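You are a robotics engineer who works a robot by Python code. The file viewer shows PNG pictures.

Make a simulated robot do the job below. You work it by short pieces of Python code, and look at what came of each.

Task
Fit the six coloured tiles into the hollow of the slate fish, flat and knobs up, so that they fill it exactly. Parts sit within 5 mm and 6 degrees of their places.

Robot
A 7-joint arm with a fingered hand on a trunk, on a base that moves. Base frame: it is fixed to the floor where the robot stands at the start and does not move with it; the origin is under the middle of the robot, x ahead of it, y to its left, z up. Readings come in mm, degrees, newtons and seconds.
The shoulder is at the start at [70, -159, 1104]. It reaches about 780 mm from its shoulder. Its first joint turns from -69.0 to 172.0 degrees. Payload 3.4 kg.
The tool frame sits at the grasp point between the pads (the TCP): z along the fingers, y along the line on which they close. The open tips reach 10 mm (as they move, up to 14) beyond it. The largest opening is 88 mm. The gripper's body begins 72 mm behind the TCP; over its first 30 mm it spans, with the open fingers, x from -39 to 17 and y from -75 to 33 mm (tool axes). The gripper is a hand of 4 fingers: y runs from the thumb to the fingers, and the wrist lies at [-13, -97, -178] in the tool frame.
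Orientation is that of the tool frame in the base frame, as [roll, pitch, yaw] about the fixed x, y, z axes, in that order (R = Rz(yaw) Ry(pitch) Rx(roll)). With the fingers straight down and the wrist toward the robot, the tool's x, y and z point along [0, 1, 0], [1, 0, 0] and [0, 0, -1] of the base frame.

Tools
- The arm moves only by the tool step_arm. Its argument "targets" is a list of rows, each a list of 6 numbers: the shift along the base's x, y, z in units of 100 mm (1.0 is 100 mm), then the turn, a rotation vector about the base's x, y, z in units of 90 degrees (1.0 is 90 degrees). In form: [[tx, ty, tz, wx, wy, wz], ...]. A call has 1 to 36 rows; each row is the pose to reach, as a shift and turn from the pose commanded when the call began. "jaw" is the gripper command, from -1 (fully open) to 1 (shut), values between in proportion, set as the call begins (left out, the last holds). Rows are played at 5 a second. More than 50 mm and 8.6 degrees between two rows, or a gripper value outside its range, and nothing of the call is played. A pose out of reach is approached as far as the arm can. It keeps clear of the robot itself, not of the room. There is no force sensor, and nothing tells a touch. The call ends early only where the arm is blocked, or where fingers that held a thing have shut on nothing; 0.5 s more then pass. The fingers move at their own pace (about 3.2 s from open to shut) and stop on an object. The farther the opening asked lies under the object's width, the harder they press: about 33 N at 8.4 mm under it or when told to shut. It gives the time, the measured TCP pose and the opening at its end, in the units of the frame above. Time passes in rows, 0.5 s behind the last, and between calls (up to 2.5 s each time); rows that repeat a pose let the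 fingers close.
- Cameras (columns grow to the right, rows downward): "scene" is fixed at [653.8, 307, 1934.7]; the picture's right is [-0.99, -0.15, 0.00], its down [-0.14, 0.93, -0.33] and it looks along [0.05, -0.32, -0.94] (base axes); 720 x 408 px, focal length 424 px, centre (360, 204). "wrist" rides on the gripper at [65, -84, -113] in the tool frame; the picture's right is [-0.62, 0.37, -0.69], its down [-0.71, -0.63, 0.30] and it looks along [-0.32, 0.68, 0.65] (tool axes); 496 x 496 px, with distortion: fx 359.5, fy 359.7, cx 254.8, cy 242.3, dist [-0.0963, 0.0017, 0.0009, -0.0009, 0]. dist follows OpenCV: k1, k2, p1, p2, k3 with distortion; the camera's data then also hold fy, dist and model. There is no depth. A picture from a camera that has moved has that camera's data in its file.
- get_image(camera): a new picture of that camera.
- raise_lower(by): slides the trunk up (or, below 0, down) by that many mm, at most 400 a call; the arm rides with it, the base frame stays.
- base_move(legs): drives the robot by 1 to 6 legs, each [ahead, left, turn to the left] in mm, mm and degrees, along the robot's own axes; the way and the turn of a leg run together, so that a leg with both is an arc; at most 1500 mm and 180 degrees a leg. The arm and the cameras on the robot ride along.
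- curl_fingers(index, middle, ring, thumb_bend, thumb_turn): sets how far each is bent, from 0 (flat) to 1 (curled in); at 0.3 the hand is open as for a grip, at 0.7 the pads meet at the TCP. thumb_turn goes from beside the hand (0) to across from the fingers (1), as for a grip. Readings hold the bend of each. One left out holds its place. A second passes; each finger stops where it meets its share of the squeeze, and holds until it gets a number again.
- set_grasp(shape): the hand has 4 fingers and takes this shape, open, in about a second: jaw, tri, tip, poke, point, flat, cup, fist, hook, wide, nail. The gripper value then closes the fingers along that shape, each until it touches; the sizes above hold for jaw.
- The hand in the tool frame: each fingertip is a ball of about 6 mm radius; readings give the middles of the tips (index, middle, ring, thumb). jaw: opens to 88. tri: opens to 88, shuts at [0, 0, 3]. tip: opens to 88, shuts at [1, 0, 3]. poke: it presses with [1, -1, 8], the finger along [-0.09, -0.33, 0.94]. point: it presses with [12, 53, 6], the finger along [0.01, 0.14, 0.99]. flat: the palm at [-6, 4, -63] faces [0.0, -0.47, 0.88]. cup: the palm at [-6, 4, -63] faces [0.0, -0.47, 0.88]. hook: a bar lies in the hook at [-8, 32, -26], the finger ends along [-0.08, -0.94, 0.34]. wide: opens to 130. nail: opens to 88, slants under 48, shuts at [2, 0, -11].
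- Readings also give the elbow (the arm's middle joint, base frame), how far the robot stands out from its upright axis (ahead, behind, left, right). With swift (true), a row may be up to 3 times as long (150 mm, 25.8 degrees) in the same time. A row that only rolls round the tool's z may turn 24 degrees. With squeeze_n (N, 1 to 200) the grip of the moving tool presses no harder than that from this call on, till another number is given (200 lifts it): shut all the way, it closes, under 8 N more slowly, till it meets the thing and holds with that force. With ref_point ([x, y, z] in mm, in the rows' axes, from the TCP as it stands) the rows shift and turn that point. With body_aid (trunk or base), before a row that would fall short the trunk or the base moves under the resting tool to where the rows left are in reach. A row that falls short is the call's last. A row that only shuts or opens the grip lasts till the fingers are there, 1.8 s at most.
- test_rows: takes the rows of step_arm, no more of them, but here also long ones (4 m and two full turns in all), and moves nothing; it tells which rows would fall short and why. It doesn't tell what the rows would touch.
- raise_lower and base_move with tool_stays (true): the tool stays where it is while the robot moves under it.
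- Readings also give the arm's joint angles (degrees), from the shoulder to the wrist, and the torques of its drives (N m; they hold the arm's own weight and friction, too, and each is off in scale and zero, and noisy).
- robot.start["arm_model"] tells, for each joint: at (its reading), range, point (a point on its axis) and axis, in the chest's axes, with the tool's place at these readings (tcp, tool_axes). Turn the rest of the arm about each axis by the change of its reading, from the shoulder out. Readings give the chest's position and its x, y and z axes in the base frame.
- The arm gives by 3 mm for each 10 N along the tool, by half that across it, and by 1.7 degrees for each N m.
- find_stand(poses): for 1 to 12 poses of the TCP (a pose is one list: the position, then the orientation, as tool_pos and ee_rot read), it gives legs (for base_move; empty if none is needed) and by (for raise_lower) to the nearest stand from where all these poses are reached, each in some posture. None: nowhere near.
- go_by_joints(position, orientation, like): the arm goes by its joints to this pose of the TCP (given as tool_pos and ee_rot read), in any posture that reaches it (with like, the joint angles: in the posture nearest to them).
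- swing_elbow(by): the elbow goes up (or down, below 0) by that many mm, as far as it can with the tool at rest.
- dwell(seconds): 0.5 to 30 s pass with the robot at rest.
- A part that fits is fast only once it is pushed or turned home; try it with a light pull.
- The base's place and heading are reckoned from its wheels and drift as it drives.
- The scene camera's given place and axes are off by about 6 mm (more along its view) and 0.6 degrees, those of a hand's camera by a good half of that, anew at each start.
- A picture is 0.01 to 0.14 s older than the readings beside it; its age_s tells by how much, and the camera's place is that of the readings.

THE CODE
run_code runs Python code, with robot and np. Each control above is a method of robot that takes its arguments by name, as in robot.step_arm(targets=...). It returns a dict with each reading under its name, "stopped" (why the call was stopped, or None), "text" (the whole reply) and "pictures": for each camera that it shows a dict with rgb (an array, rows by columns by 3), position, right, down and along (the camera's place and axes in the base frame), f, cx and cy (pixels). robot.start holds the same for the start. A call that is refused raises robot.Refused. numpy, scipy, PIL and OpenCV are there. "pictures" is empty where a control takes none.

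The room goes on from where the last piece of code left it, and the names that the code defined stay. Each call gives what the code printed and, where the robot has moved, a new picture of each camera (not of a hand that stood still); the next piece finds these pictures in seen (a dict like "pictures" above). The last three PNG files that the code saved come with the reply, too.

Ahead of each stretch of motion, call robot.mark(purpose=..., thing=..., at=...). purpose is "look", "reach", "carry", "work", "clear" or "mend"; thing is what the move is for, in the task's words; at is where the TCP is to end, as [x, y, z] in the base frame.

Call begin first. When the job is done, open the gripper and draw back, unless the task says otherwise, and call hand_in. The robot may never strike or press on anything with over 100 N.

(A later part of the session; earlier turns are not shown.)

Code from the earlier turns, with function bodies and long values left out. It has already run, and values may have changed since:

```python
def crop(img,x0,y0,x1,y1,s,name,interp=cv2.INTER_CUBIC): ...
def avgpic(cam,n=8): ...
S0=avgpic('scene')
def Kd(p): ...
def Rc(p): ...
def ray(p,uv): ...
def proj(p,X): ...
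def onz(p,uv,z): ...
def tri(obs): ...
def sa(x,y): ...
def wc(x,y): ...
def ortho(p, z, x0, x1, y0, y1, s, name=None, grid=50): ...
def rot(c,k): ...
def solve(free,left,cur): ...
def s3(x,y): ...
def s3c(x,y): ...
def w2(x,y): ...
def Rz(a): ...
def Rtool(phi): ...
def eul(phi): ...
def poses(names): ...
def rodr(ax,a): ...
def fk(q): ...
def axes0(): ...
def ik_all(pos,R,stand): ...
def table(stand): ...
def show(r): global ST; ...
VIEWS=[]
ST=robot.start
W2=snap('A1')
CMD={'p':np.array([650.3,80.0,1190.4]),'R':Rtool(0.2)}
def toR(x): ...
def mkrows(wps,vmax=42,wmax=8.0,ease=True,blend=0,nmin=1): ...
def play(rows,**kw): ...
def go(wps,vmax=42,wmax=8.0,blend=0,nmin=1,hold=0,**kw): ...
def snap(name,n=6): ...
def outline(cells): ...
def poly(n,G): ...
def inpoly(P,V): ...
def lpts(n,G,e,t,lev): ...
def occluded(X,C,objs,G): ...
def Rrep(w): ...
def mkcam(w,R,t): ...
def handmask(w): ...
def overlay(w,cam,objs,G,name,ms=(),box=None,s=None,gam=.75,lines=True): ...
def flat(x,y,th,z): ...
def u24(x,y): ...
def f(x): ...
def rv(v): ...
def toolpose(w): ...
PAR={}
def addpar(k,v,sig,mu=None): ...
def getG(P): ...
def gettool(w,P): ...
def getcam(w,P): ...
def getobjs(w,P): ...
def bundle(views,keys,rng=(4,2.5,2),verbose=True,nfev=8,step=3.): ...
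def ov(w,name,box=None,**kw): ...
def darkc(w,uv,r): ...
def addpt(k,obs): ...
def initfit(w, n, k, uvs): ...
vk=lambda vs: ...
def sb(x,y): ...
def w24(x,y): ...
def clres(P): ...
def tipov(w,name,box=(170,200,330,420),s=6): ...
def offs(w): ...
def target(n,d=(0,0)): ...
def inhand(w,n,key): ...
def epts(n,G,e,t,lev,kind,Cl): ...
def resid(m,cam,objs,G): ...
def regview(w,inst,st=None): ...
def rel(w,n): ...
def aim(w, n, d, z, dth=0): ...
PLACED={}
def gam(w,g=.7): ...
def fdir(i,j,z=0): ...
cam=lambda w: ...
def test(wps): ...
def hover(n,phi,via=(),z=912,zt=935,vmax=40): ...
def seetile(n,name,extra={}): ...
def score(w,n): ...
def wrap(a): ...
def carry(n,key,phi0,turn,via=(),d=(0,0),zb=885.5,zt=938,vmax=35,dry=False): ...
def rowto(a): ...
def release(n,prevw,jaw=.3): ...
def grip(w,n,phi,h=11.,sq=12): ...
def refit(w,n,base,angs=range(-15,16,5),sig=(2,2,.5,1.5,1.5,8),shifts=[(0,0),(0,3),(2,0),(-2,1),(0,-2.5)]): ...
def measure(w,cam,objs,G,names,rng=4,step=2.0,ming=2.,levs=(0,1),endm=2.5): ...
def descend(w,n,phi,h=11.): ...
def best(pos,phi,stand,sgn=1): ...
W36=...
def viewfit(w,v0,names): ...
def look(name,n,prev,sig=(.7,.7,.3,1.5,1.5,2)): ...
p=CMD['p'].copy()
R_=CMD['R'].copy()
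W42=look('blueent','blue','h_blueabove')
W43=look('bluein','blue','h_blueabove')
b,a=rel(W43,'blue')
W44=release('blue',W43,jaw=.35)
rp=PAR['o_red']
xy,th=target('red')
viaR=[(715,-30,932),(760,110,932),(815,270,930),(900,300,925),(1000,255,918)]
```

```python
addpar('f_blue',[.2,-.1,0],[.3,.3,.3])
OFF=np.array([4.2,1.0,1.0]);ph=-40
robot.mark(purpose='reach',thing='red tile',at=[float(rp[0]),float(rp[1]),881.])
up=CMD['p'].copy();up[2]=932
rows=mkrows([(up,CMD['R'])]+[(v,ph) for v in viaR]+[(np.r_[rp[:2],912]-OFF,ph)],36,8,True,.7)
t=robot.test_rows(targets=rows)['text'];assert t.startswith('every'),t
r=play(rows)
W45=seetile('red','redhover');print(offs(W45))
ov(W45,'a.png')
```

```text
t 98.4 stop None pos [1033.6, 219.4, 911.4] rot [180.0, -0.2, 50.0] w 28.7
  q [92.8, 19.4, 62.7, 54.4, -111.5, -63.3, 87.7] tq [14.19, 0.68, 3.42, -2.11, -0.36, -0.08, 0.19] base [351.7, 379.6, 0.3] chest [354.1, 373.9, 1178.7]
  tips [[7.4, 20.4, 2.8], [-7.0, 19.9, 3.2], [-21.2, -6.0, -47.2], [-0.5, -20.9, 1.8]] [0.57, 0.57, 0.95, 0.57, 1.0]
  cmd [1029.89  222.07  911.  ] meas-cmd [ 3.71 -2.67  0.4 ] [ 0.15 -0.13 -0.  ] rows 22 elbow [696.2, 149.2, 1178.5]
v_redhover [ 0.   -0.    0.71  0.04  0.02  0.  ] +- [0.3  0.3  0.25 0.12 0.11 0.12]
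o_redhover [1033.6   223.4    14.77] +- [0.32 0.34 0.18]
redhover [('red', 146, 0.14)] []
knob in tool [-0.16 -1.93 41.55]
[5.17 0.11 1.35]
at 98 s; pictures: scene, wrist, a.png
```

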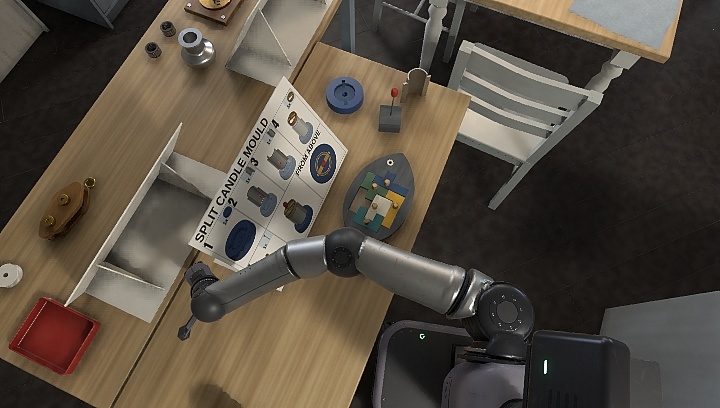

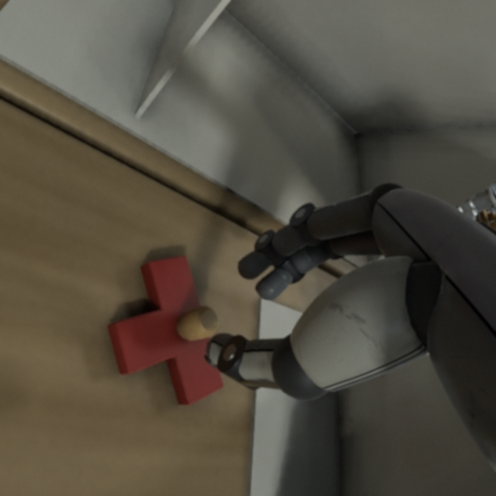

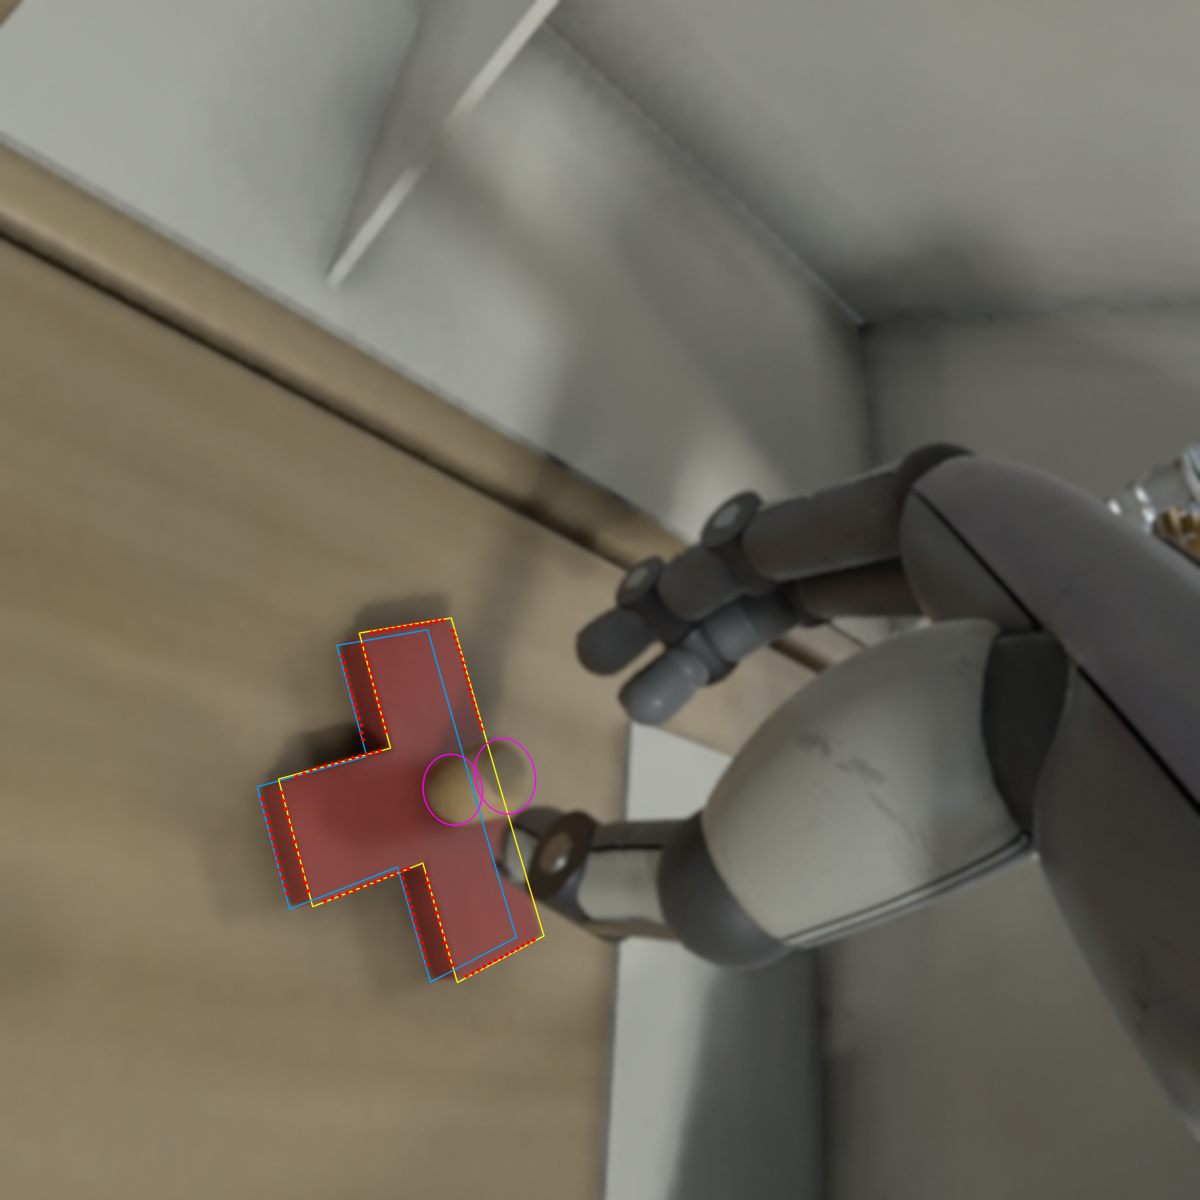

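```python
W46,W47=grip(W45,'red',-40,11.)
```

```text
t 99.6 stop None pos [1030.4, 221.5, 880.9] rot [180.0, -0.2, 50.0] w 28.7
  q [89.8, 17.8, 61.0, 52.3, -112.3, -60.5, 89.8] tq [14.6, 0.81, 2.7, -2.25, -0.38, 0.04, 0.25] base [351.7, 379.6, 0.3] chest [354.1, 374.2, 1178.7]
  tips [[7.4, 20.4, 2.8], [-7.0, 19.9, 3.2], [-21.2, -6.0, -47.2], [-0.5, -20.9, 1.8]] [0.57, 0.57, 0.95, 0.57, 1.0]
  cmd [1028.34  223.5   880.45] meas-cmd [ 2.06 -2.    0.45] [ 0.15 -0.13 -0.  ] rows 4 elbow [700.0, 157.6, 1162.9]
v_redpre [0.04 0.06 0.87 0.05 0.02 0.  ] +- [0.97 0.97 0.24 0.12 0.11 0.12]
o_redpre [1032.91  222.47   14.74] +- [0.97 0.98 0.21]
redpre [('red', 100, 0.17)] []
knob in tool [-0.4   1.71 10.85]
t 101.4 stop None pos [1030.3, 221.3, 881.0] rot [180.0, -0.2, 50.0] w 7.5
  q [89.8, 17.9, 61.0, 52.4, -112.3, -60.5, 89.8] tq [14.76, 0.28, 2.94, -2.4, -0.28, 0.0, 0.21] base [351.7, 379.6, 0.3] chest [354.1, 374.1, 1178.7]
  tips [[6.8, 10.3, 4.4], [-6.9, 8.2, 3.6], [-20.2, -6.3, -51.1], [0.1, -11.4, 2.2]] [0.66, 0.68, 0.99, 0.65, 1.0]
  cmd [1028.34  223.5   880.45] meas-cmd [ 1.96 -2.2   0.55] [ 0.15 -0.13 -0.  ] rows 1 elbow [700.0, 157.6, 1162.9]
h_redgrip [-0.01  0.8  10.9  -0.8  -0.   54.87] +- [0.11 0.13 0.2  0.33 0.33 0.17]
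redgrip [('red', 128, 0.11)] []
[(114, (0, (-2, 1))), (114, (5, (0, 0))), (114, (-5, (0, 0))), (114, (0, (0, 0)))]
at 101 s; pictures: scene, wrist, a.png, b.png
```

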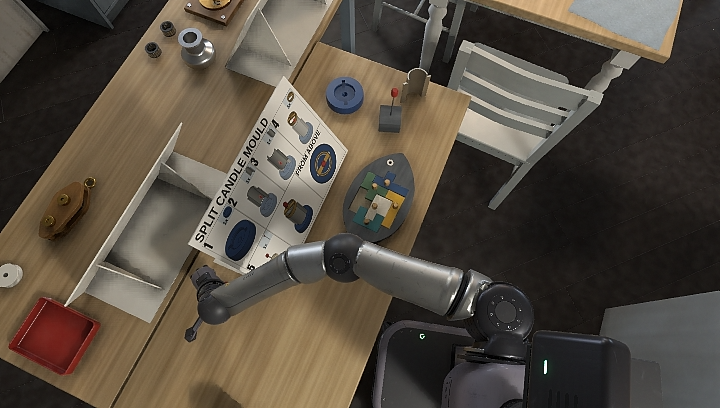

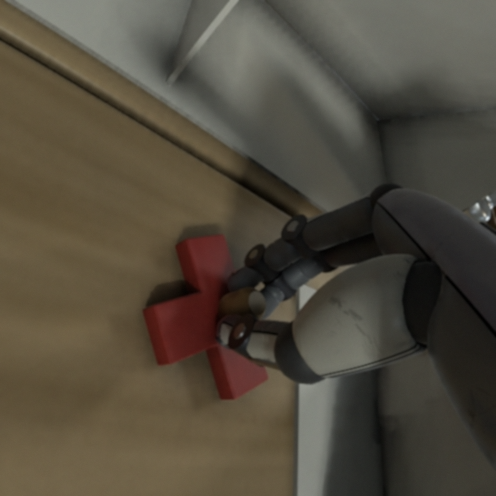

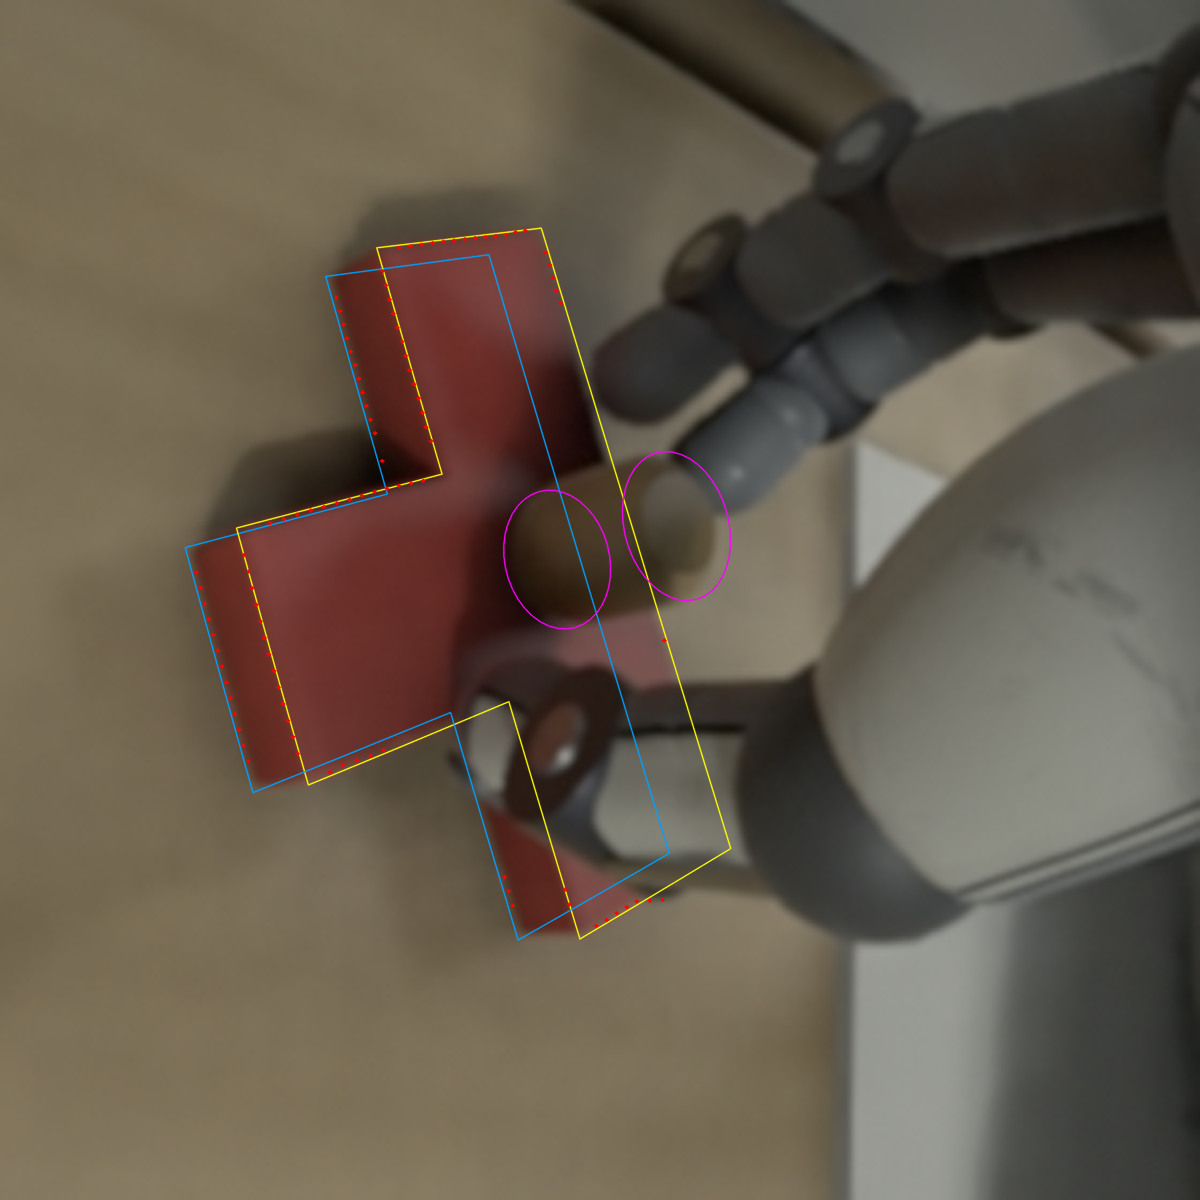

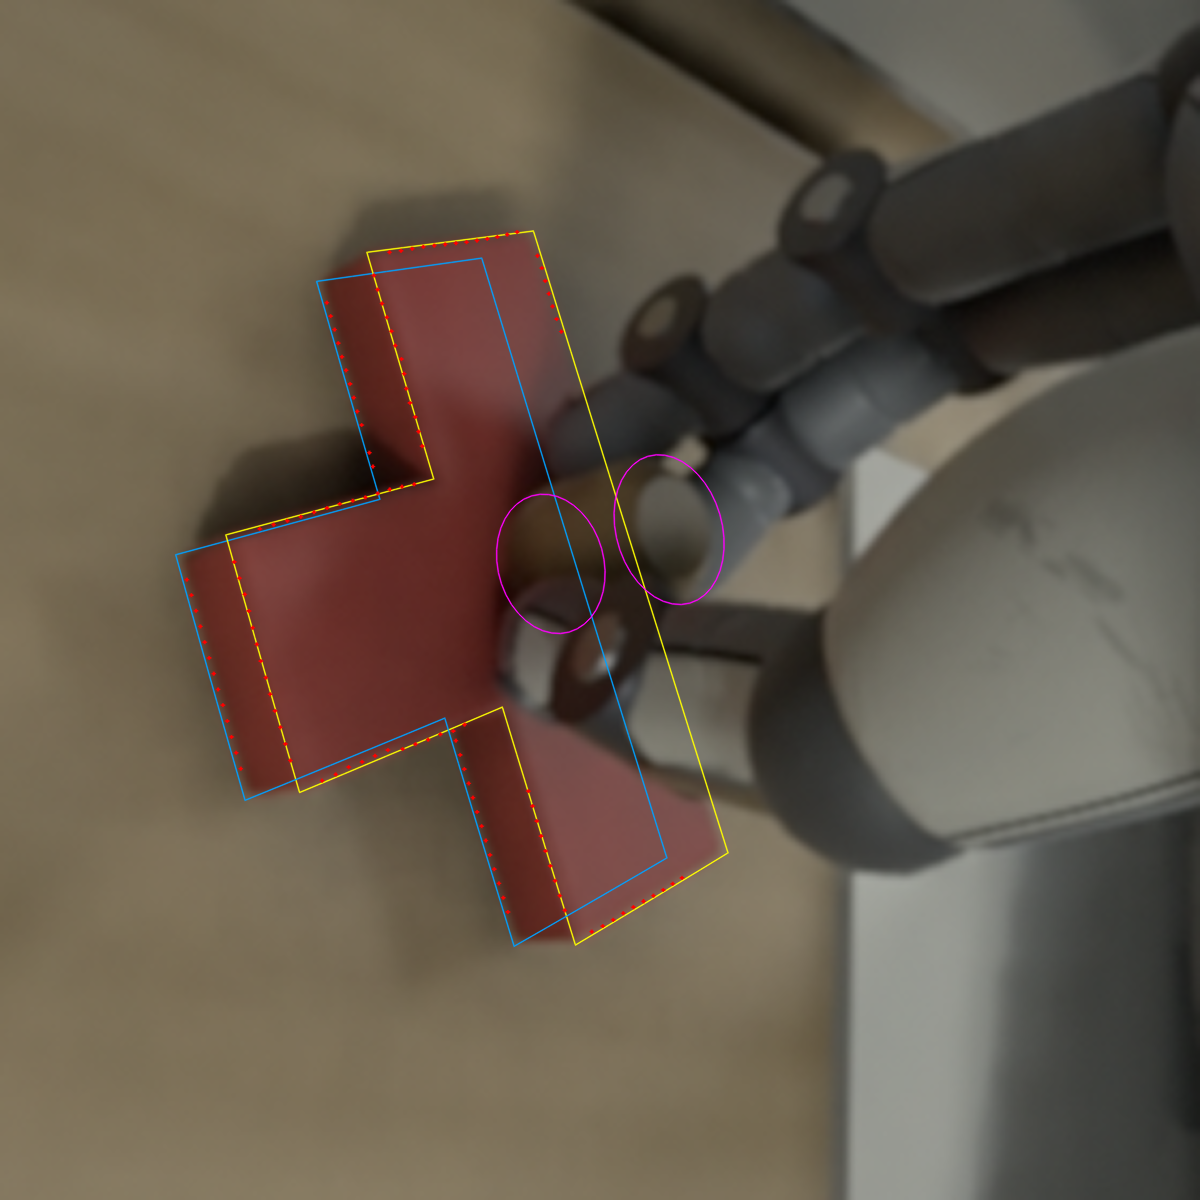

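```python
OFF=np.array([2.5,1.3,1.5]);h=PAR['h_redgrip'];xy,th=target('red',np.array([5.,0]));phi=wrap(th-h[5]);print(phi)
tg=np.r_[xy,896]-Rtool(phi)@h[:3]-OFF;up=CMD['p'].copy();up[2]=910
rows=mkrows([(up,-40),((998,255,920),-40),((900,300,930),-38),((812,268,936),-25),((760,110,938),0),(np.r_[tg[:2],936],phi),(tg,phi)],32,8,True,.7)
t=robot.test_rows(targets=rows)['text'];assert t.startswith('every'),t
robot.mark(purpose='carry',thing='red tile',at=[711.,-58.,891.])
r=play(rows);robot.get_image(camera='wrist')
w=W48=snap('redabove',16);addpar('h_redabove',h,1);regview(w,{'red':'h_redabove','fish':'o_fish',**PLACED})
w['use']=['fish']+list(PLACED);bundle([w],vk([w]),rng=(7,5,3),step=1.5,verbose=False);w.pop('use')
viewfit(w,PAR['v_redabove'],['fish']+list(PLACED))
refit(w,'red',h,range(-8,9,4),(1,1,.3,2.5,2.5,4));bundle([w],vk([w])+['h_redabove']+list(PLACED.values()),rng=(1.5,1.5),step=1.5);rel(w,'red')
ov(w,'a.png',(0,60,420,480));crop(gam(w),0,60,420,480,2.8,'b.png')
```

```text
17.322694192417117
t 107.0 stop None pos [715.2, -63.2, 906.0] rot [179.9, -0.2, 107.6] w 7.2
  q [123.1, 118.5, 53.6, 106.1, -88.6, -55.0, -30.3] tq [2.0, -5.84, 4.73, 0.63, 0.31, 0.37, 0.18] base [351.7, 379.6, 0.3] chest [353.1, 373.8, 1178.5]
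  tips [[8.5, 10.0, 2.4], [-7.3, 7.6, 2.7], [-21.6, -4.4, -55.2], [0.3, -10.5, 1.9]] [0.66, 0.69, 1.0, 0.65, 1.0]
  cmd [712.38 -61.33 905.4 ] meas-cmd [ 2.82 -1.87  0.6 ] [ 0.22 -0.04  0.28] rows 22 elbow [338.9, -38.5, 1102.4]
[213, 213, 213, 213, 213, 213, 212, 212, 212, 212, 212] [-2.08  0.26 -0.2  -0.17  0.01  0.01]
h_redabove [ 0.84  0.35 10.35 -0.98  1.36 56.78] +- [0.11 0.13 0.18 0.35 0.36 0.17]
redabove [('red', 124, 0.16)] []
[(101, (0, (0, -2.5))), (101, (4, (0, -2.5))), (100, (0, (2, 0))), (100, (4, (2, 0)))]
v_redabove [-2.07  0.08 -0.12 -0.1   0.   -0.01] +- [0.19 0.16 0.15 0.09 0.1  0.09]
h_redabove [ 0.85  0.34 10.34 -1.02  1.3  56.79] +- [0.11 0.12 0.18 0.35 0.36 0.17]
f_teal [0.64 0.42 0.21] +- [0.22 0.16 0.18]
f_white [ 0.32  1.08 -0.13] +- [0.18 0.14 0.14]
f_yellow [ 0.29  0.03 -0.56] +- [0.18 0.23 0.26]
f_green [ 0.53 -0.03  0.28] +- [0.19 0.15 0.15]
f_blue [ 0.12 -0.22 -0.03] +- [0.21 0.22 0.29]
redabove [('red', 121, 0.15), ('fish', 9, 0.67), ('teal', 93, 0.19), ('white', 113, 0.12), ('yellow', 28, 0.09), ('green', 105, 0.06), ('blue', 14, 0.06)] []
red bottom offset in fish frame [ 4.35 -0.23  7.28] rot [-1.47  0.48  2.24]
at 107 s; pictures: scene, wrist, a.png, b.png
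```

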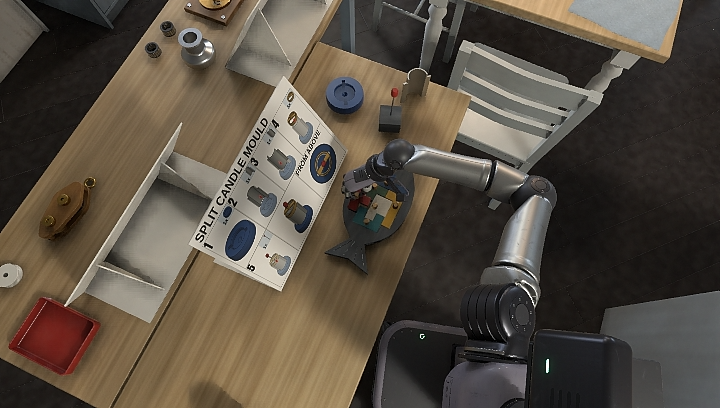

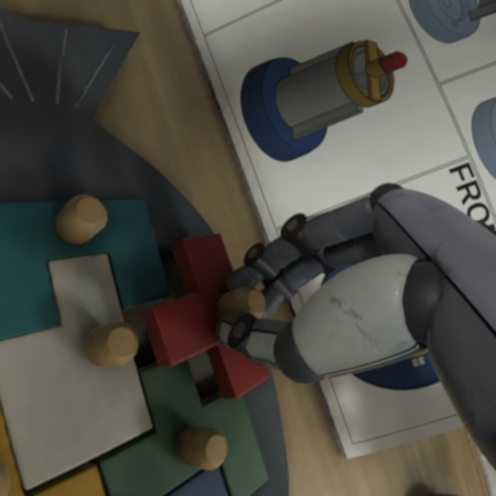

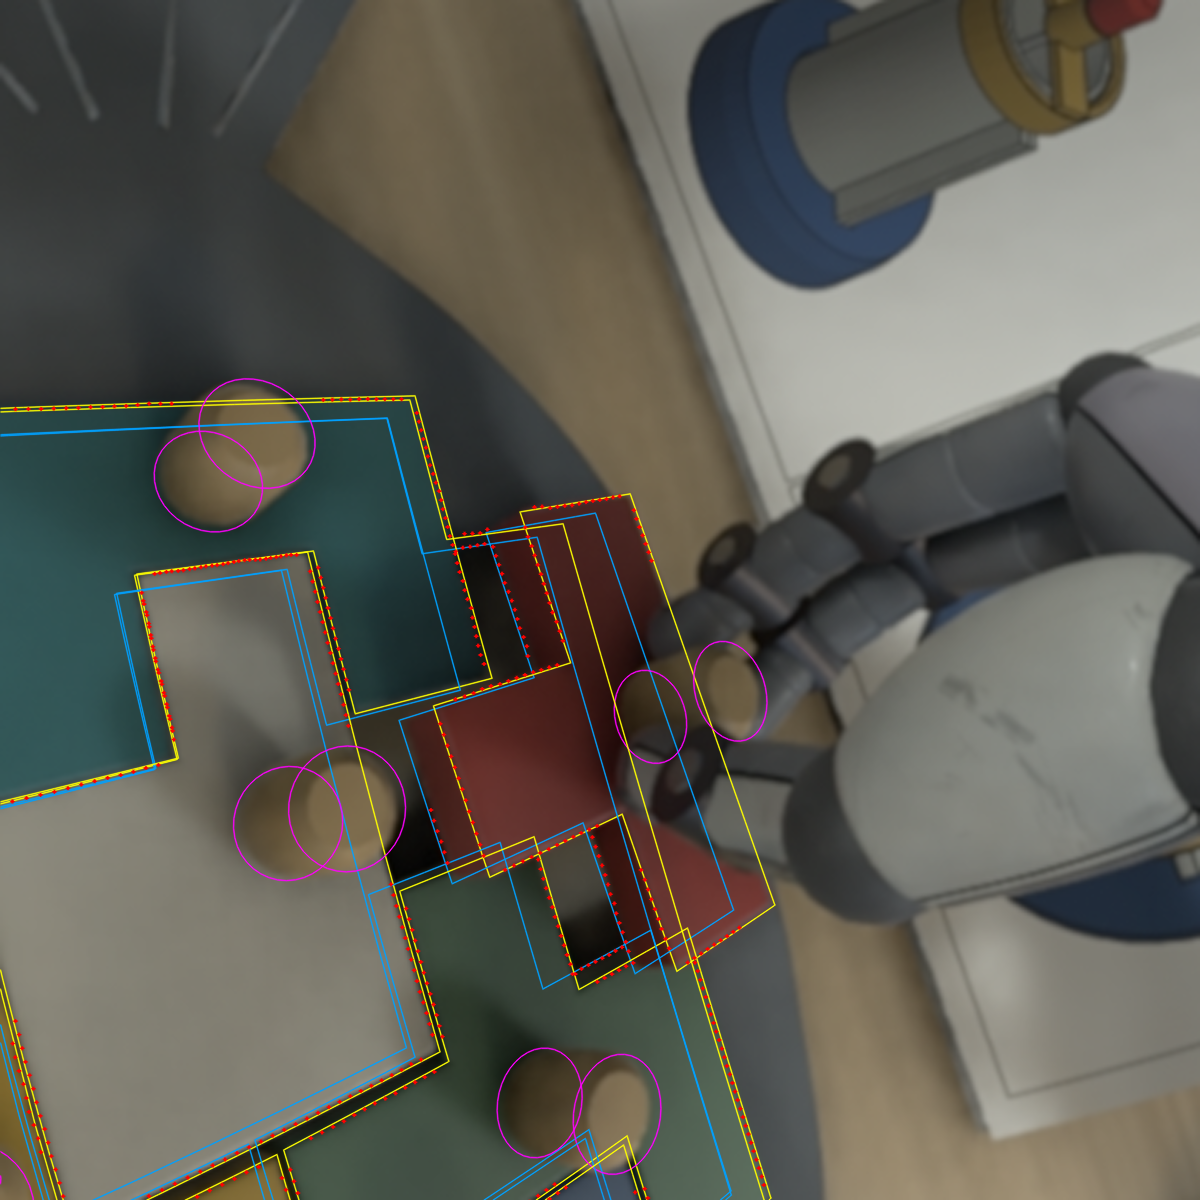

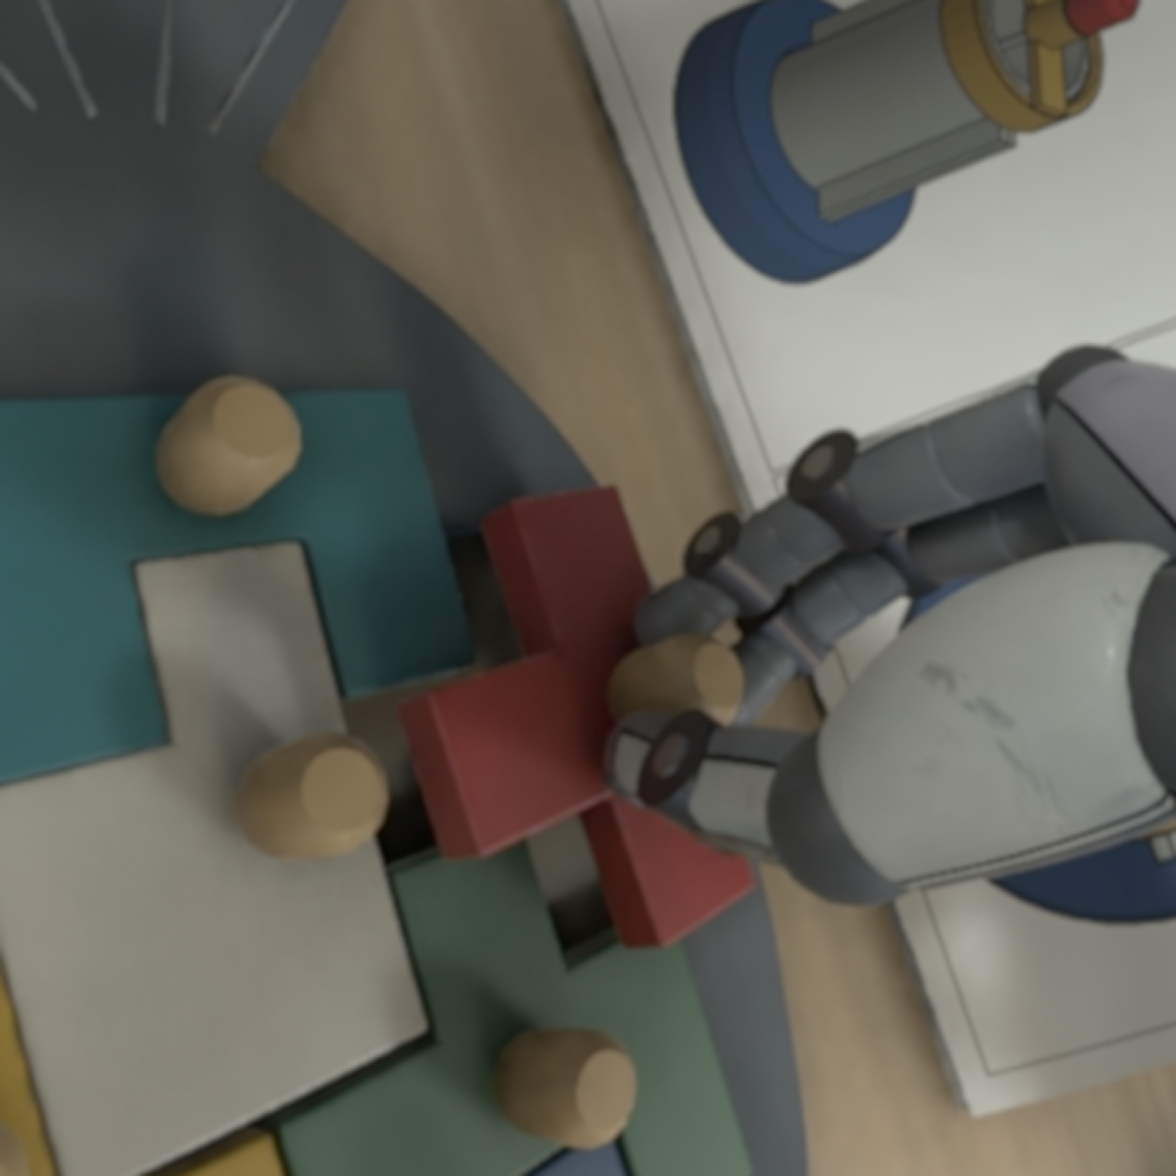

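```python
for k in PLACED.values():addpar(k,PAR[k],[.2,.2,.3])
r=go([aim(W48,'red',(1.3,-.1),3.0)],nmin=2,wmax=5)
W49=look('redrim','red','h_redabove',sig=(.4,.4,.2,.7,.7,1.5))
ov(W49,'a.png',(70,190,330,450),gam=.6);crop(gam(W49,.6),70,190,330,450,4.5,'b.png')
```

```text
t 107.8 stop None pos [711.5, -61.5, 901.8] rot [178.7, -1.2, 105.2] w 7.2
  q [122.8, 120.2, 53.4, 106.9, -89.0, -53.4, -28.7] tq [1.19, -4.93, 4.73, 0.93, 0.35, 0.37, 0.18] base [351.7, 379.6, 0.3] chest [352.9, 373.8, 1178.5]
  tips [[8.5, 10.0, 2.4], [-7.3, 7.6, 2.7], [-21.6, -4.4, -55.2], [0.3, -10.5, 1.9]] [0.66, 0.69, 1.0, 0.65, 1.0]
  cmd [709.17 -60.7  901.1 ] meas-cmd [ 2.33 -0.8   0.7 ] [ 0.26 -0.02  0.1 ] rows 2 elbow [331.7, -33.9, 1099.1]
[232, 232, 232, 232, 232, 232, 232, 232, 232, 153, 152] [-1.78 -0.33  0.1  -0.09 -0.03 -0.03]
v_redrim [-1.76 -0.33  0.09 -0.1  -0.02 -0.03] +- [0.12 0.13 0.13 0.08 0.1  0.08]
h_redrim [ 0.88  0.33 10.24 -1.2   1.59 56.55] +- [0.09 0.11 0.15 0.32 0.35 0.18]
f_teal [0.66 0.43 0.1 ] +- [0.14 0.12 0.16]
f_white [ 0.34  1.08 -0.1 ] +- [0.11 0.11 0.12]
f_yellow [ 0.32 -0.02 -0.48] +- [0.11 0.16 0.15]
f_green [ 0.53 -0.    0.33] +- [0.12 0.12 0.14]
f_blue [ 0.1  -0.25 -0.05] +- [0.15 0.17 0.29]
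redrim [('red', 112, 0.16), ('fish', 2, 0.31), ('teal', 92, 0.18), ('white', 119, 0.11), ('yellow', 34, 0.07), ('green', 105, 0.07), ('blue', 15, 0.04)] []
red bottom offset in fish frame [1.26 0.59 3.84] rot [-0.24  0.18 -0.39]
at 108 s; pictures: scene, wrist, a.png, b.png
```

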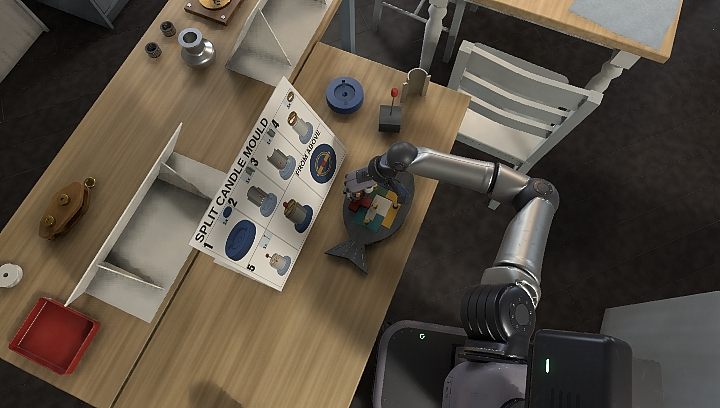

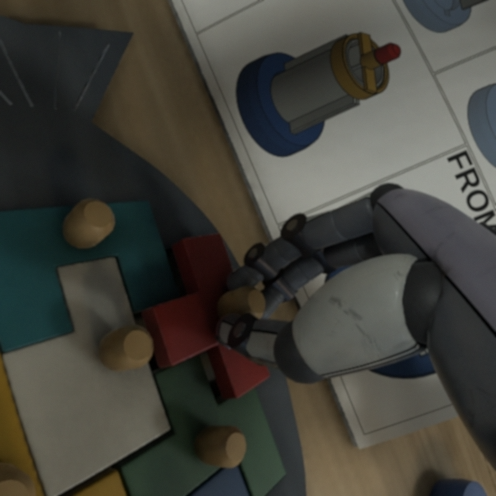

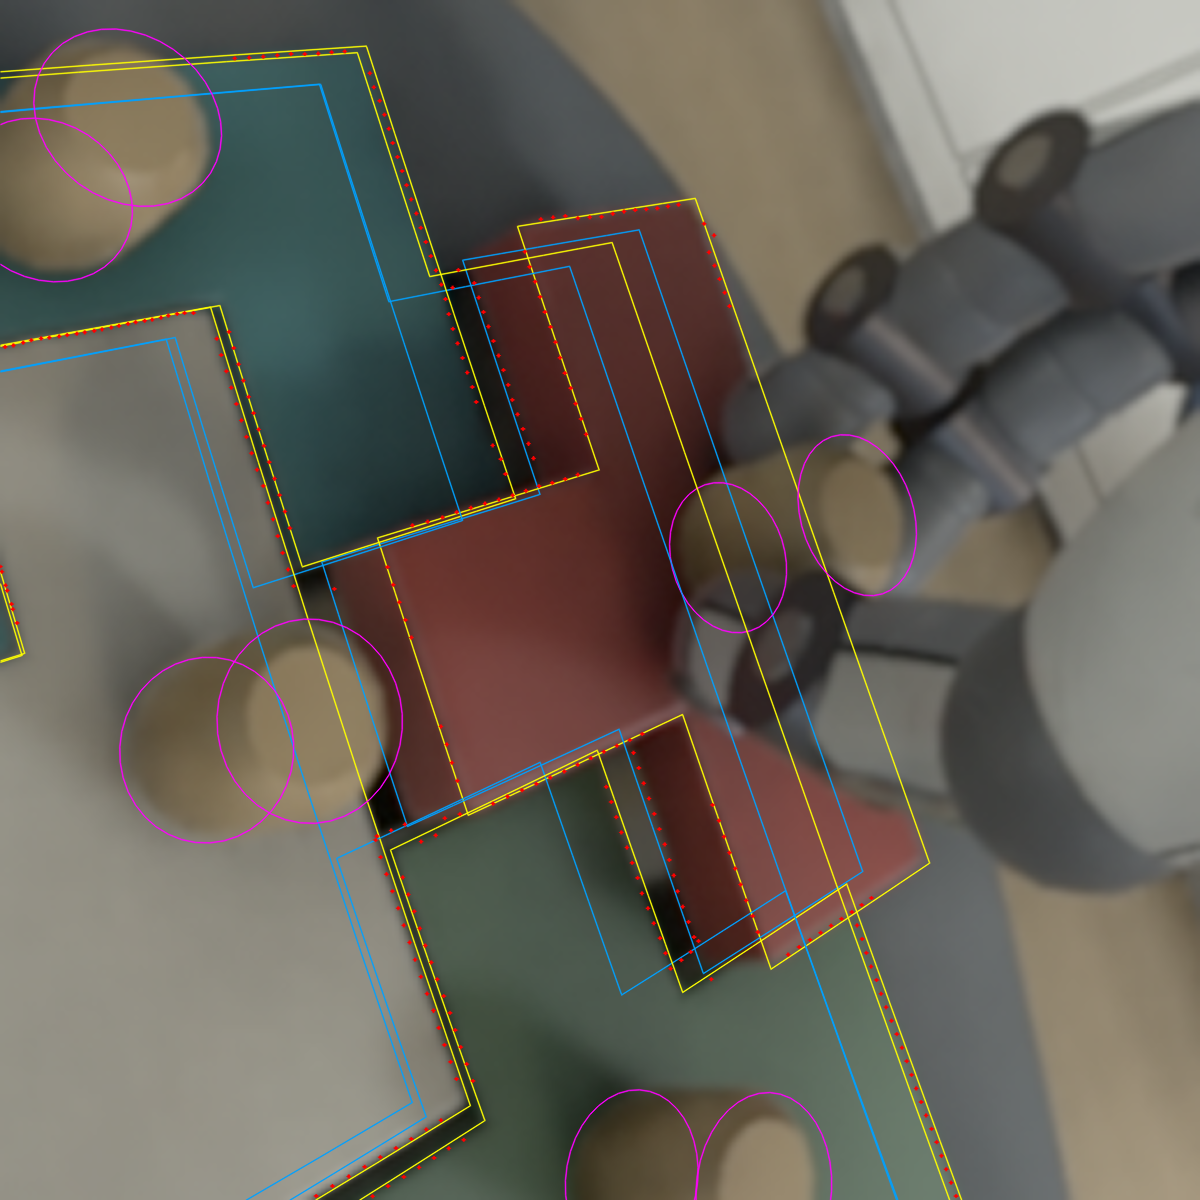

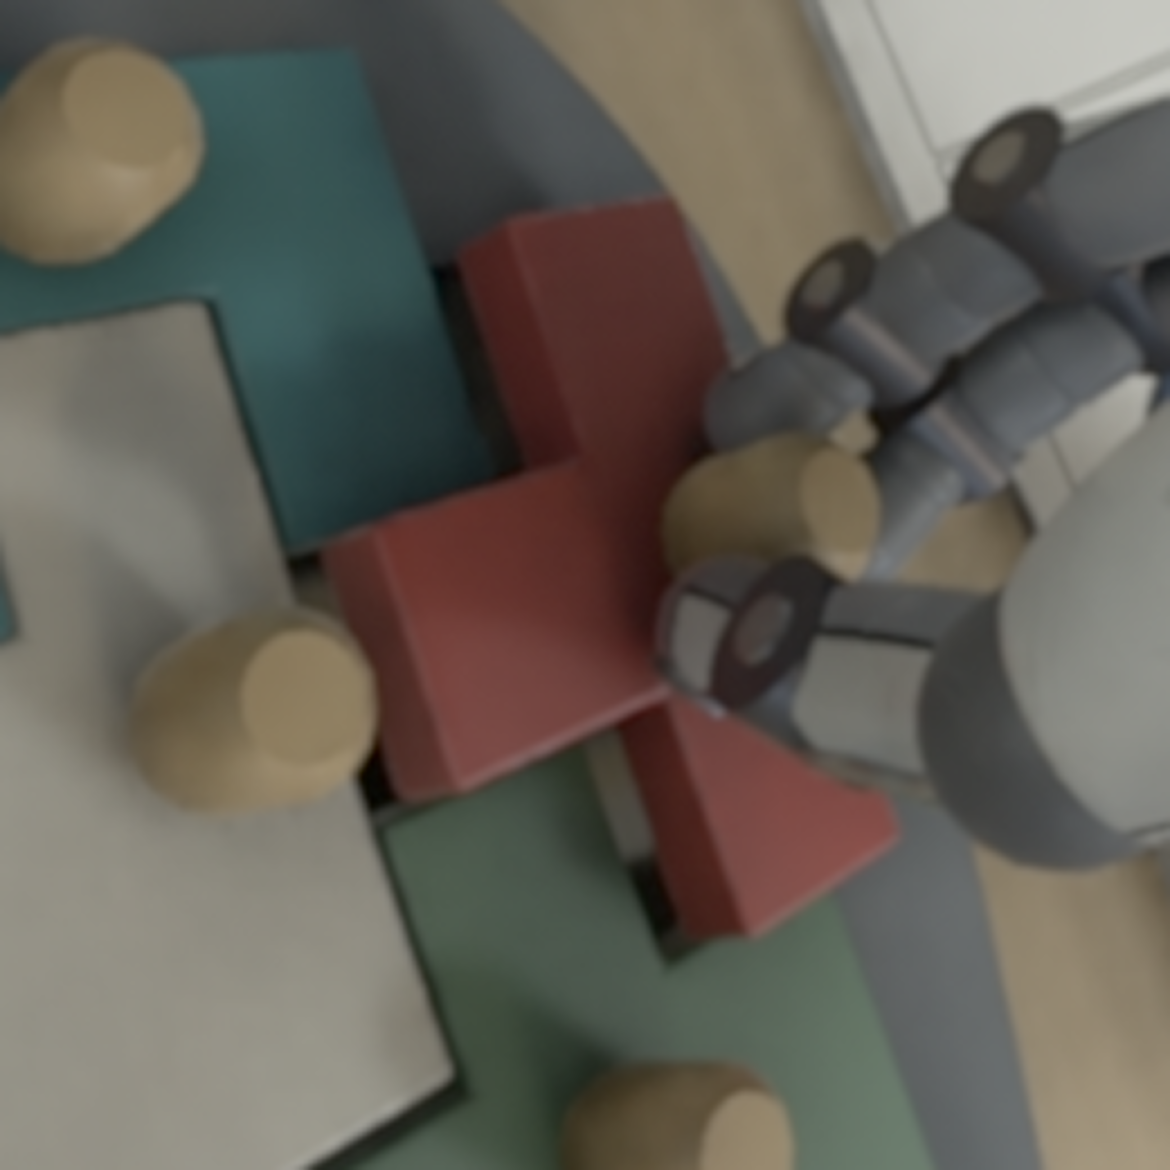

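```python
r=play([rowto(aim(W49,'red',d,z)) for d,z in[((1.,0,),2.6),((.8,0),1.4),((-.2,0),.8)]])
W50=look('redrim2','red','h_redrim',sig=(.4,.4,.15,.7,.7,1.5))
ov(W50,'a.png',(70,190,330,450),gam=.6);crop(gam(W50,.6),70,190,330,450,4.5,'b.png')
```

```text
t 108.7 stop None pos [709.7, -62.6, 898.6] rot [178.2, -1.2, 105.7] w 7.2
  q [123.0, 120.7, 53.0, 106.6, -88.3, -53.0, -30.2] tq [0.75, -4.9, 5.21, 1.28, 0.19, 0.29, 0.24] base [351.7, 379.6, 0.3] chest [352.9, 373.9, 1178.5]
  tips [[8.5, 10.0, 2.4], [-7.3, 7.6, 2.7], [-21.6, -4.4, -55.2], [0.3, -10.5, 1.9]] [0.66, 0.69, 1.0, 0.65, 1.0]
  cmd [707.51 -60.88 898.05] meas-cmd [ 2.19 -1.72  0.55] [ 0.23 -0.25  0.2 ] rows 3 elbow [332.5, -34.2, 1094.7]
[222, 222, 222, 222, 222, 222, 222, 222, 222, 222, 139] [-1.66  0.24 -0.31 -0.12  0.05  0.03]
v_redrim2 [-1.71  0.25 -0.29 -0.12  0.01  0.03] +- [0.12 0.13 0.12 0.08 0.1  0.08]
h_redrim2 [ 1.04  0.19 10.17 -1.04  1.56 56.81] +- [0.11 0.16 0.13 0.44 0.41 0.19]
f_teal [0.84 0.44 0.21] +- [0.14 0.13 0.15]
f_white [ 0.26  1.11 -0.09] +- [0.11 0.11 0.12]
f_yellow [ 0.29 -0.   -0.47] +- [0.11 0.15 0.14]
f_green [ 0.46 -0.02  0.45] +- [0.12 0.12 0.14]
f_blue [ 0.11 -0.23 -0.03] +- [0.15 0.16 0.29]
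redrim2 [('red', 88, 0.09), ('teal', 90, 0.36), ('white', 121, 0.1), ('yellow', 39, 0.08), ('green', 99, 0.06), ('blue', 16, 0.05)] []
red bottom offset in fish frame [0.06 0.   0.71] rot [ 0.19 -0.09  0.38]
at 109 s; pictures: scene, wrist, a.png, b.png
```

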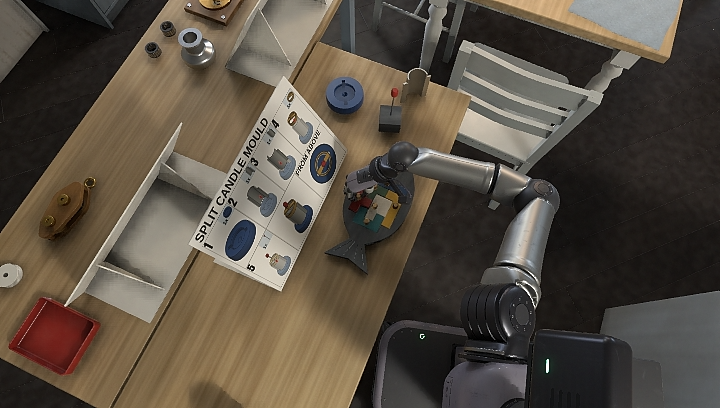

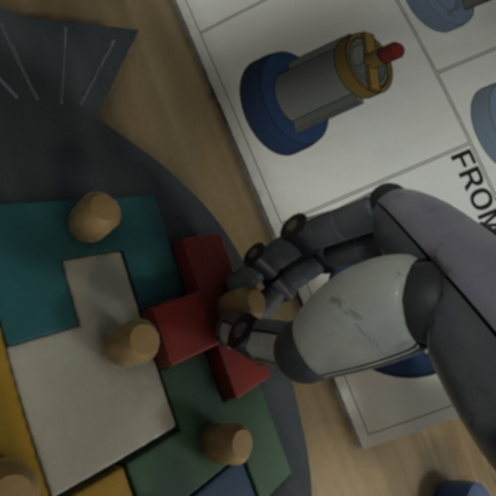

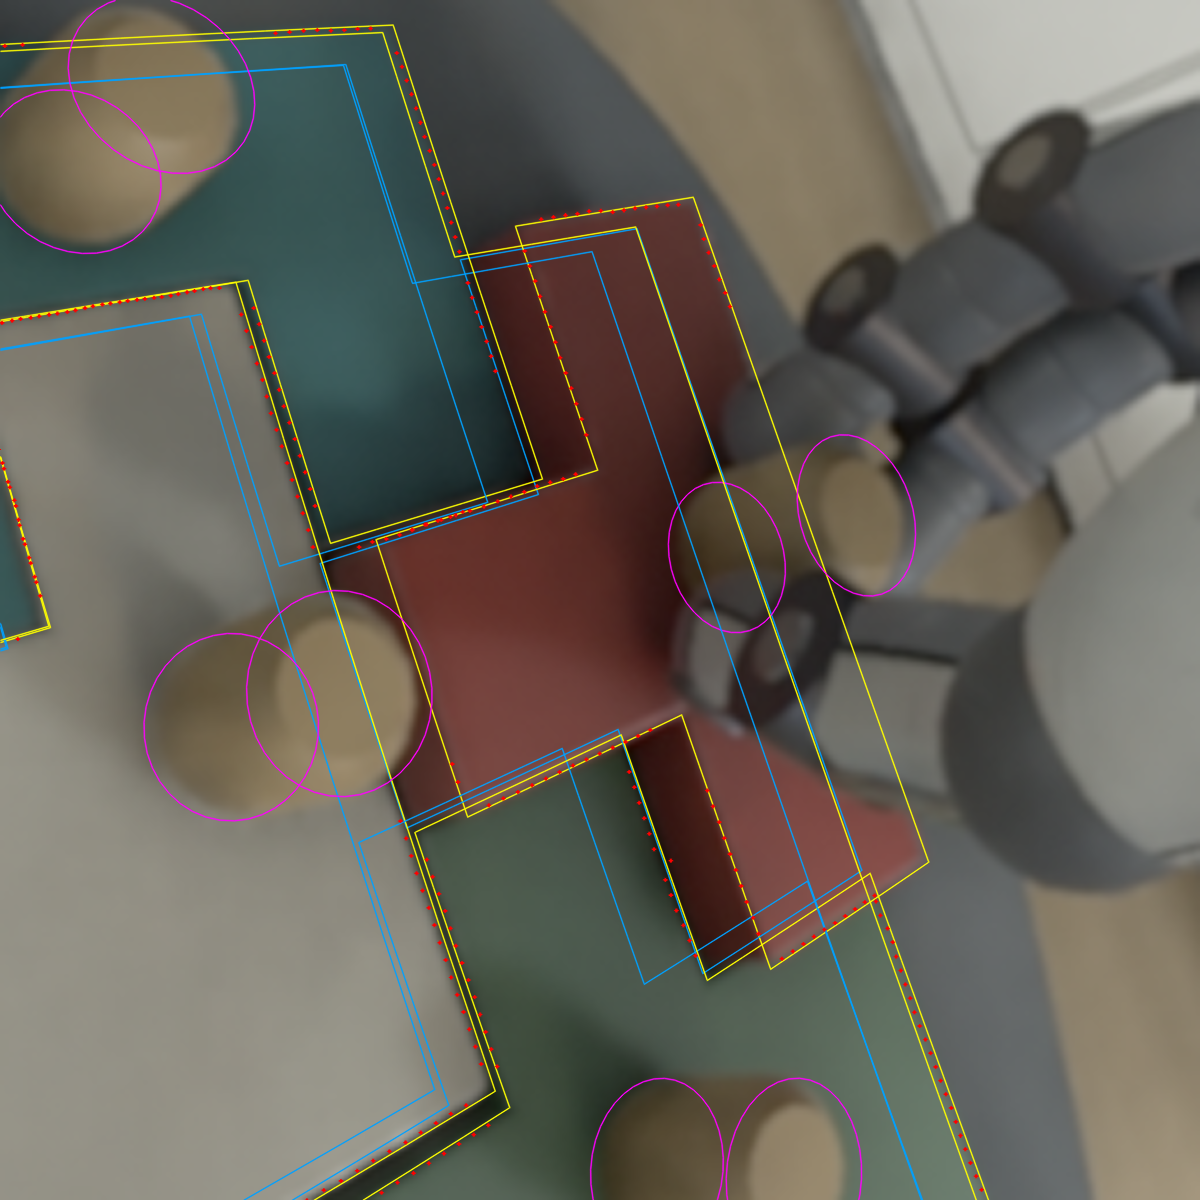

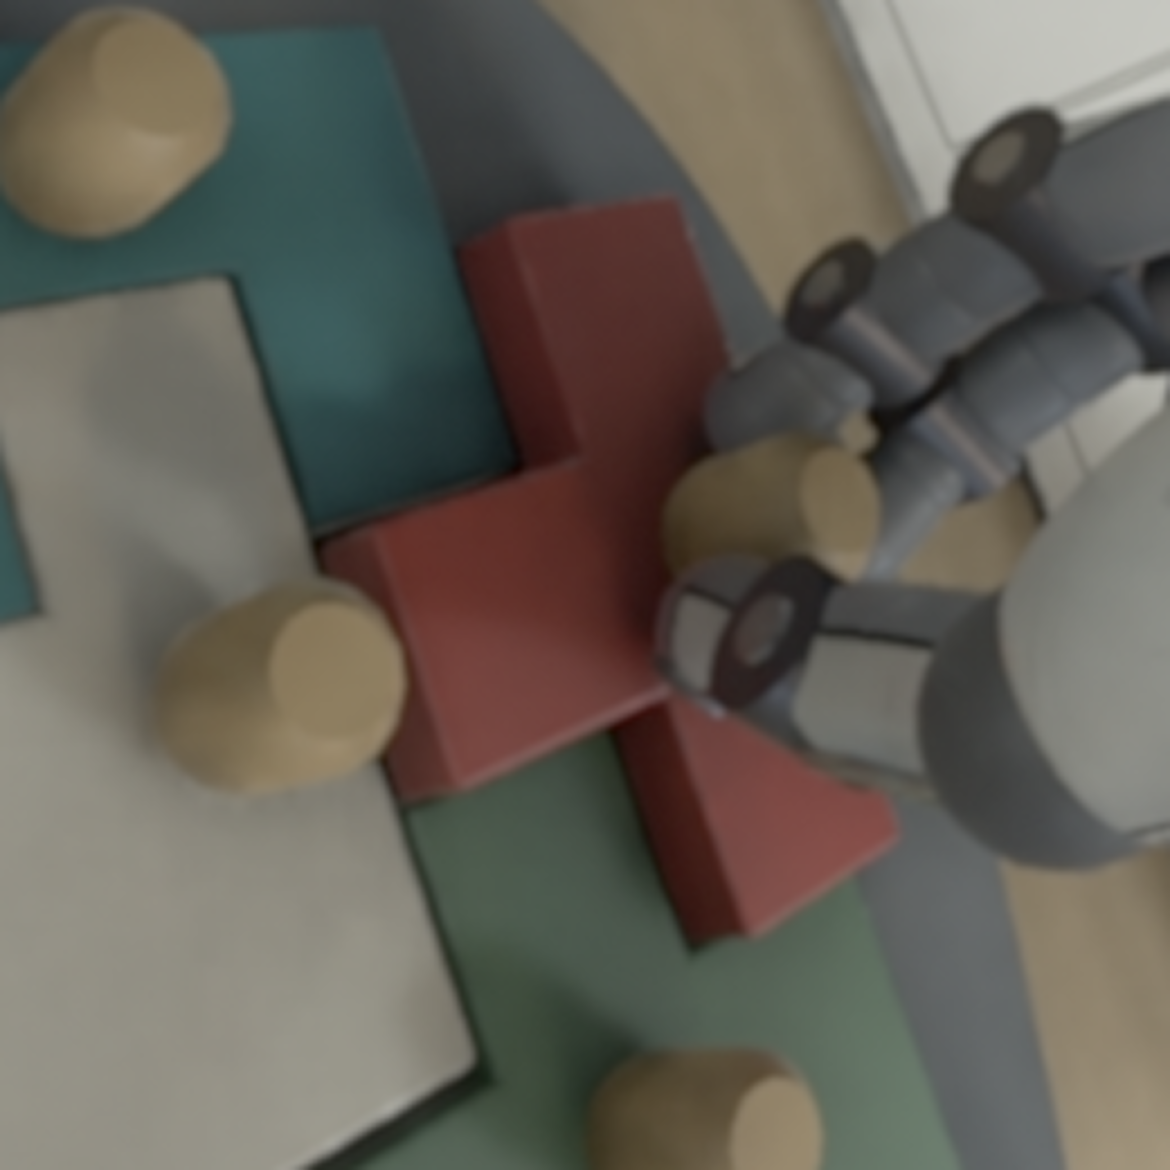

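```python
p=CMD['p'].copy();R_=CMD['R'].copy()
r=play([rowto((p+fdir(*d),R_)) for d in[(-.2,0,-.6),(-.2,0,-2.0),(-.2,0,-3.6)]])
W51=look('redent','red','h_redrim',sig=(.4,.4,.2,1,1,1.5))
b,a=rel(W51,'red')
dk=np.abs(W51['rgbf'][285:320,235:268]/W51['rgbf'][285:320,235:268].mean()-W50['rgbf'][285:320,235:268]/W50['rgbf'][285:320,235:268].mean()).mean();print('knob change',dk)
crop(gam(W51,.6),70,190,330,450,4.5,'a.png')
if b[2]<-2.2 and np.abs(a).max()<1.8 and ST['tool_pos'][2]-CMD['p'][2]<2:
    r=go([(CMD['p']+fdir(.1,0,-8.0-b[2]),CMD['R'])],vmax=3)
    W52=look('redin','red','h_redrim',sig=(.3,.3,.2,.5,.5,1))
    crop(gam(W52,.6),70,190,330,450,4.5,'b.png');ov(W52,'c.png',(70,190,330,450),gam=.6)
```

```text
t 109.7 stop None pos [708.5, -62.1, 896.3] rot [178.2, -1.2, 105.7] w 7.2
  q [122.9, 120.8, 52.6, 106.4, -88.3, -52.6, -30.5] tq [0.61, -4.87, 4.78, 1.4, 0.21, 0.32, 0.26] base [351.7, 379.6, 0.3] chest [353.0, 373.8, 1178.5]
  tips [[8.5, 10.0, 2.4], [-7.3, 7.6, 2.7], [-21.6, -4.4, -55.2], [0.3, -10.5, 1.9]] [0.66, 0.69, 1.0, 0.65, 1.0]
  cmd [707.32 -60.82 894.45] meas-cmd [ 1.18 -1.28  1.85] [ 0.23 -0.25  0.2 ] rows 3 elbow [330.4, -34.5, 1097.6]
[207, 207, 207, 207, 207, 207, 207, 207, 207, 132, 107] [-0.89 -0.25  0.04 -0.03 -0.01  0.12]
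v_redent [-0.97 -0.17  0.1  -0.09  0.06  0.09] +- [0.11 0.13 0.12 0.08 0.1  0.08]
h_redent [ 1.02  0.26 10.1  -1.05  1.52 56.4 ] +- [0.12 0.18 0.15 0.53 0.47 0.2 ]
f_teal [0.97 0.49 0.19] +- [0.14 0.13 0.15]
f_white [0.2  1.2  0.08] +- [0.11 0.11 0.12]
f_yellow [ 0.22  0.04 -0.39] +- [0.11 0.15 0.13]
f_green [ 0.4  -0.17  0.36] +- [0.12 0.12 0.14]
f_blue [ 0.14 -0.25 -0.03] +- [0.14 0.16 0.28]
redent [('red', 77, 0.12), ('teal', 77, 0.32), ('white', 120, 0.11), ('yellow', 43, 0.1), ('green', 98, 0.08), ('blue', 18, 0.06)] []
red bottom offset in fish frame [-0.74 -0.4  -1.97] rot [ 0.16 -0.08  0.01]
red bottom offset in fish frame [-0.74 -0.4  -1.97] rot [ 0.16 -0.08  0.01]
knob change 0.037359715
at 110 s; pictures: scene, wrist, a.png
```

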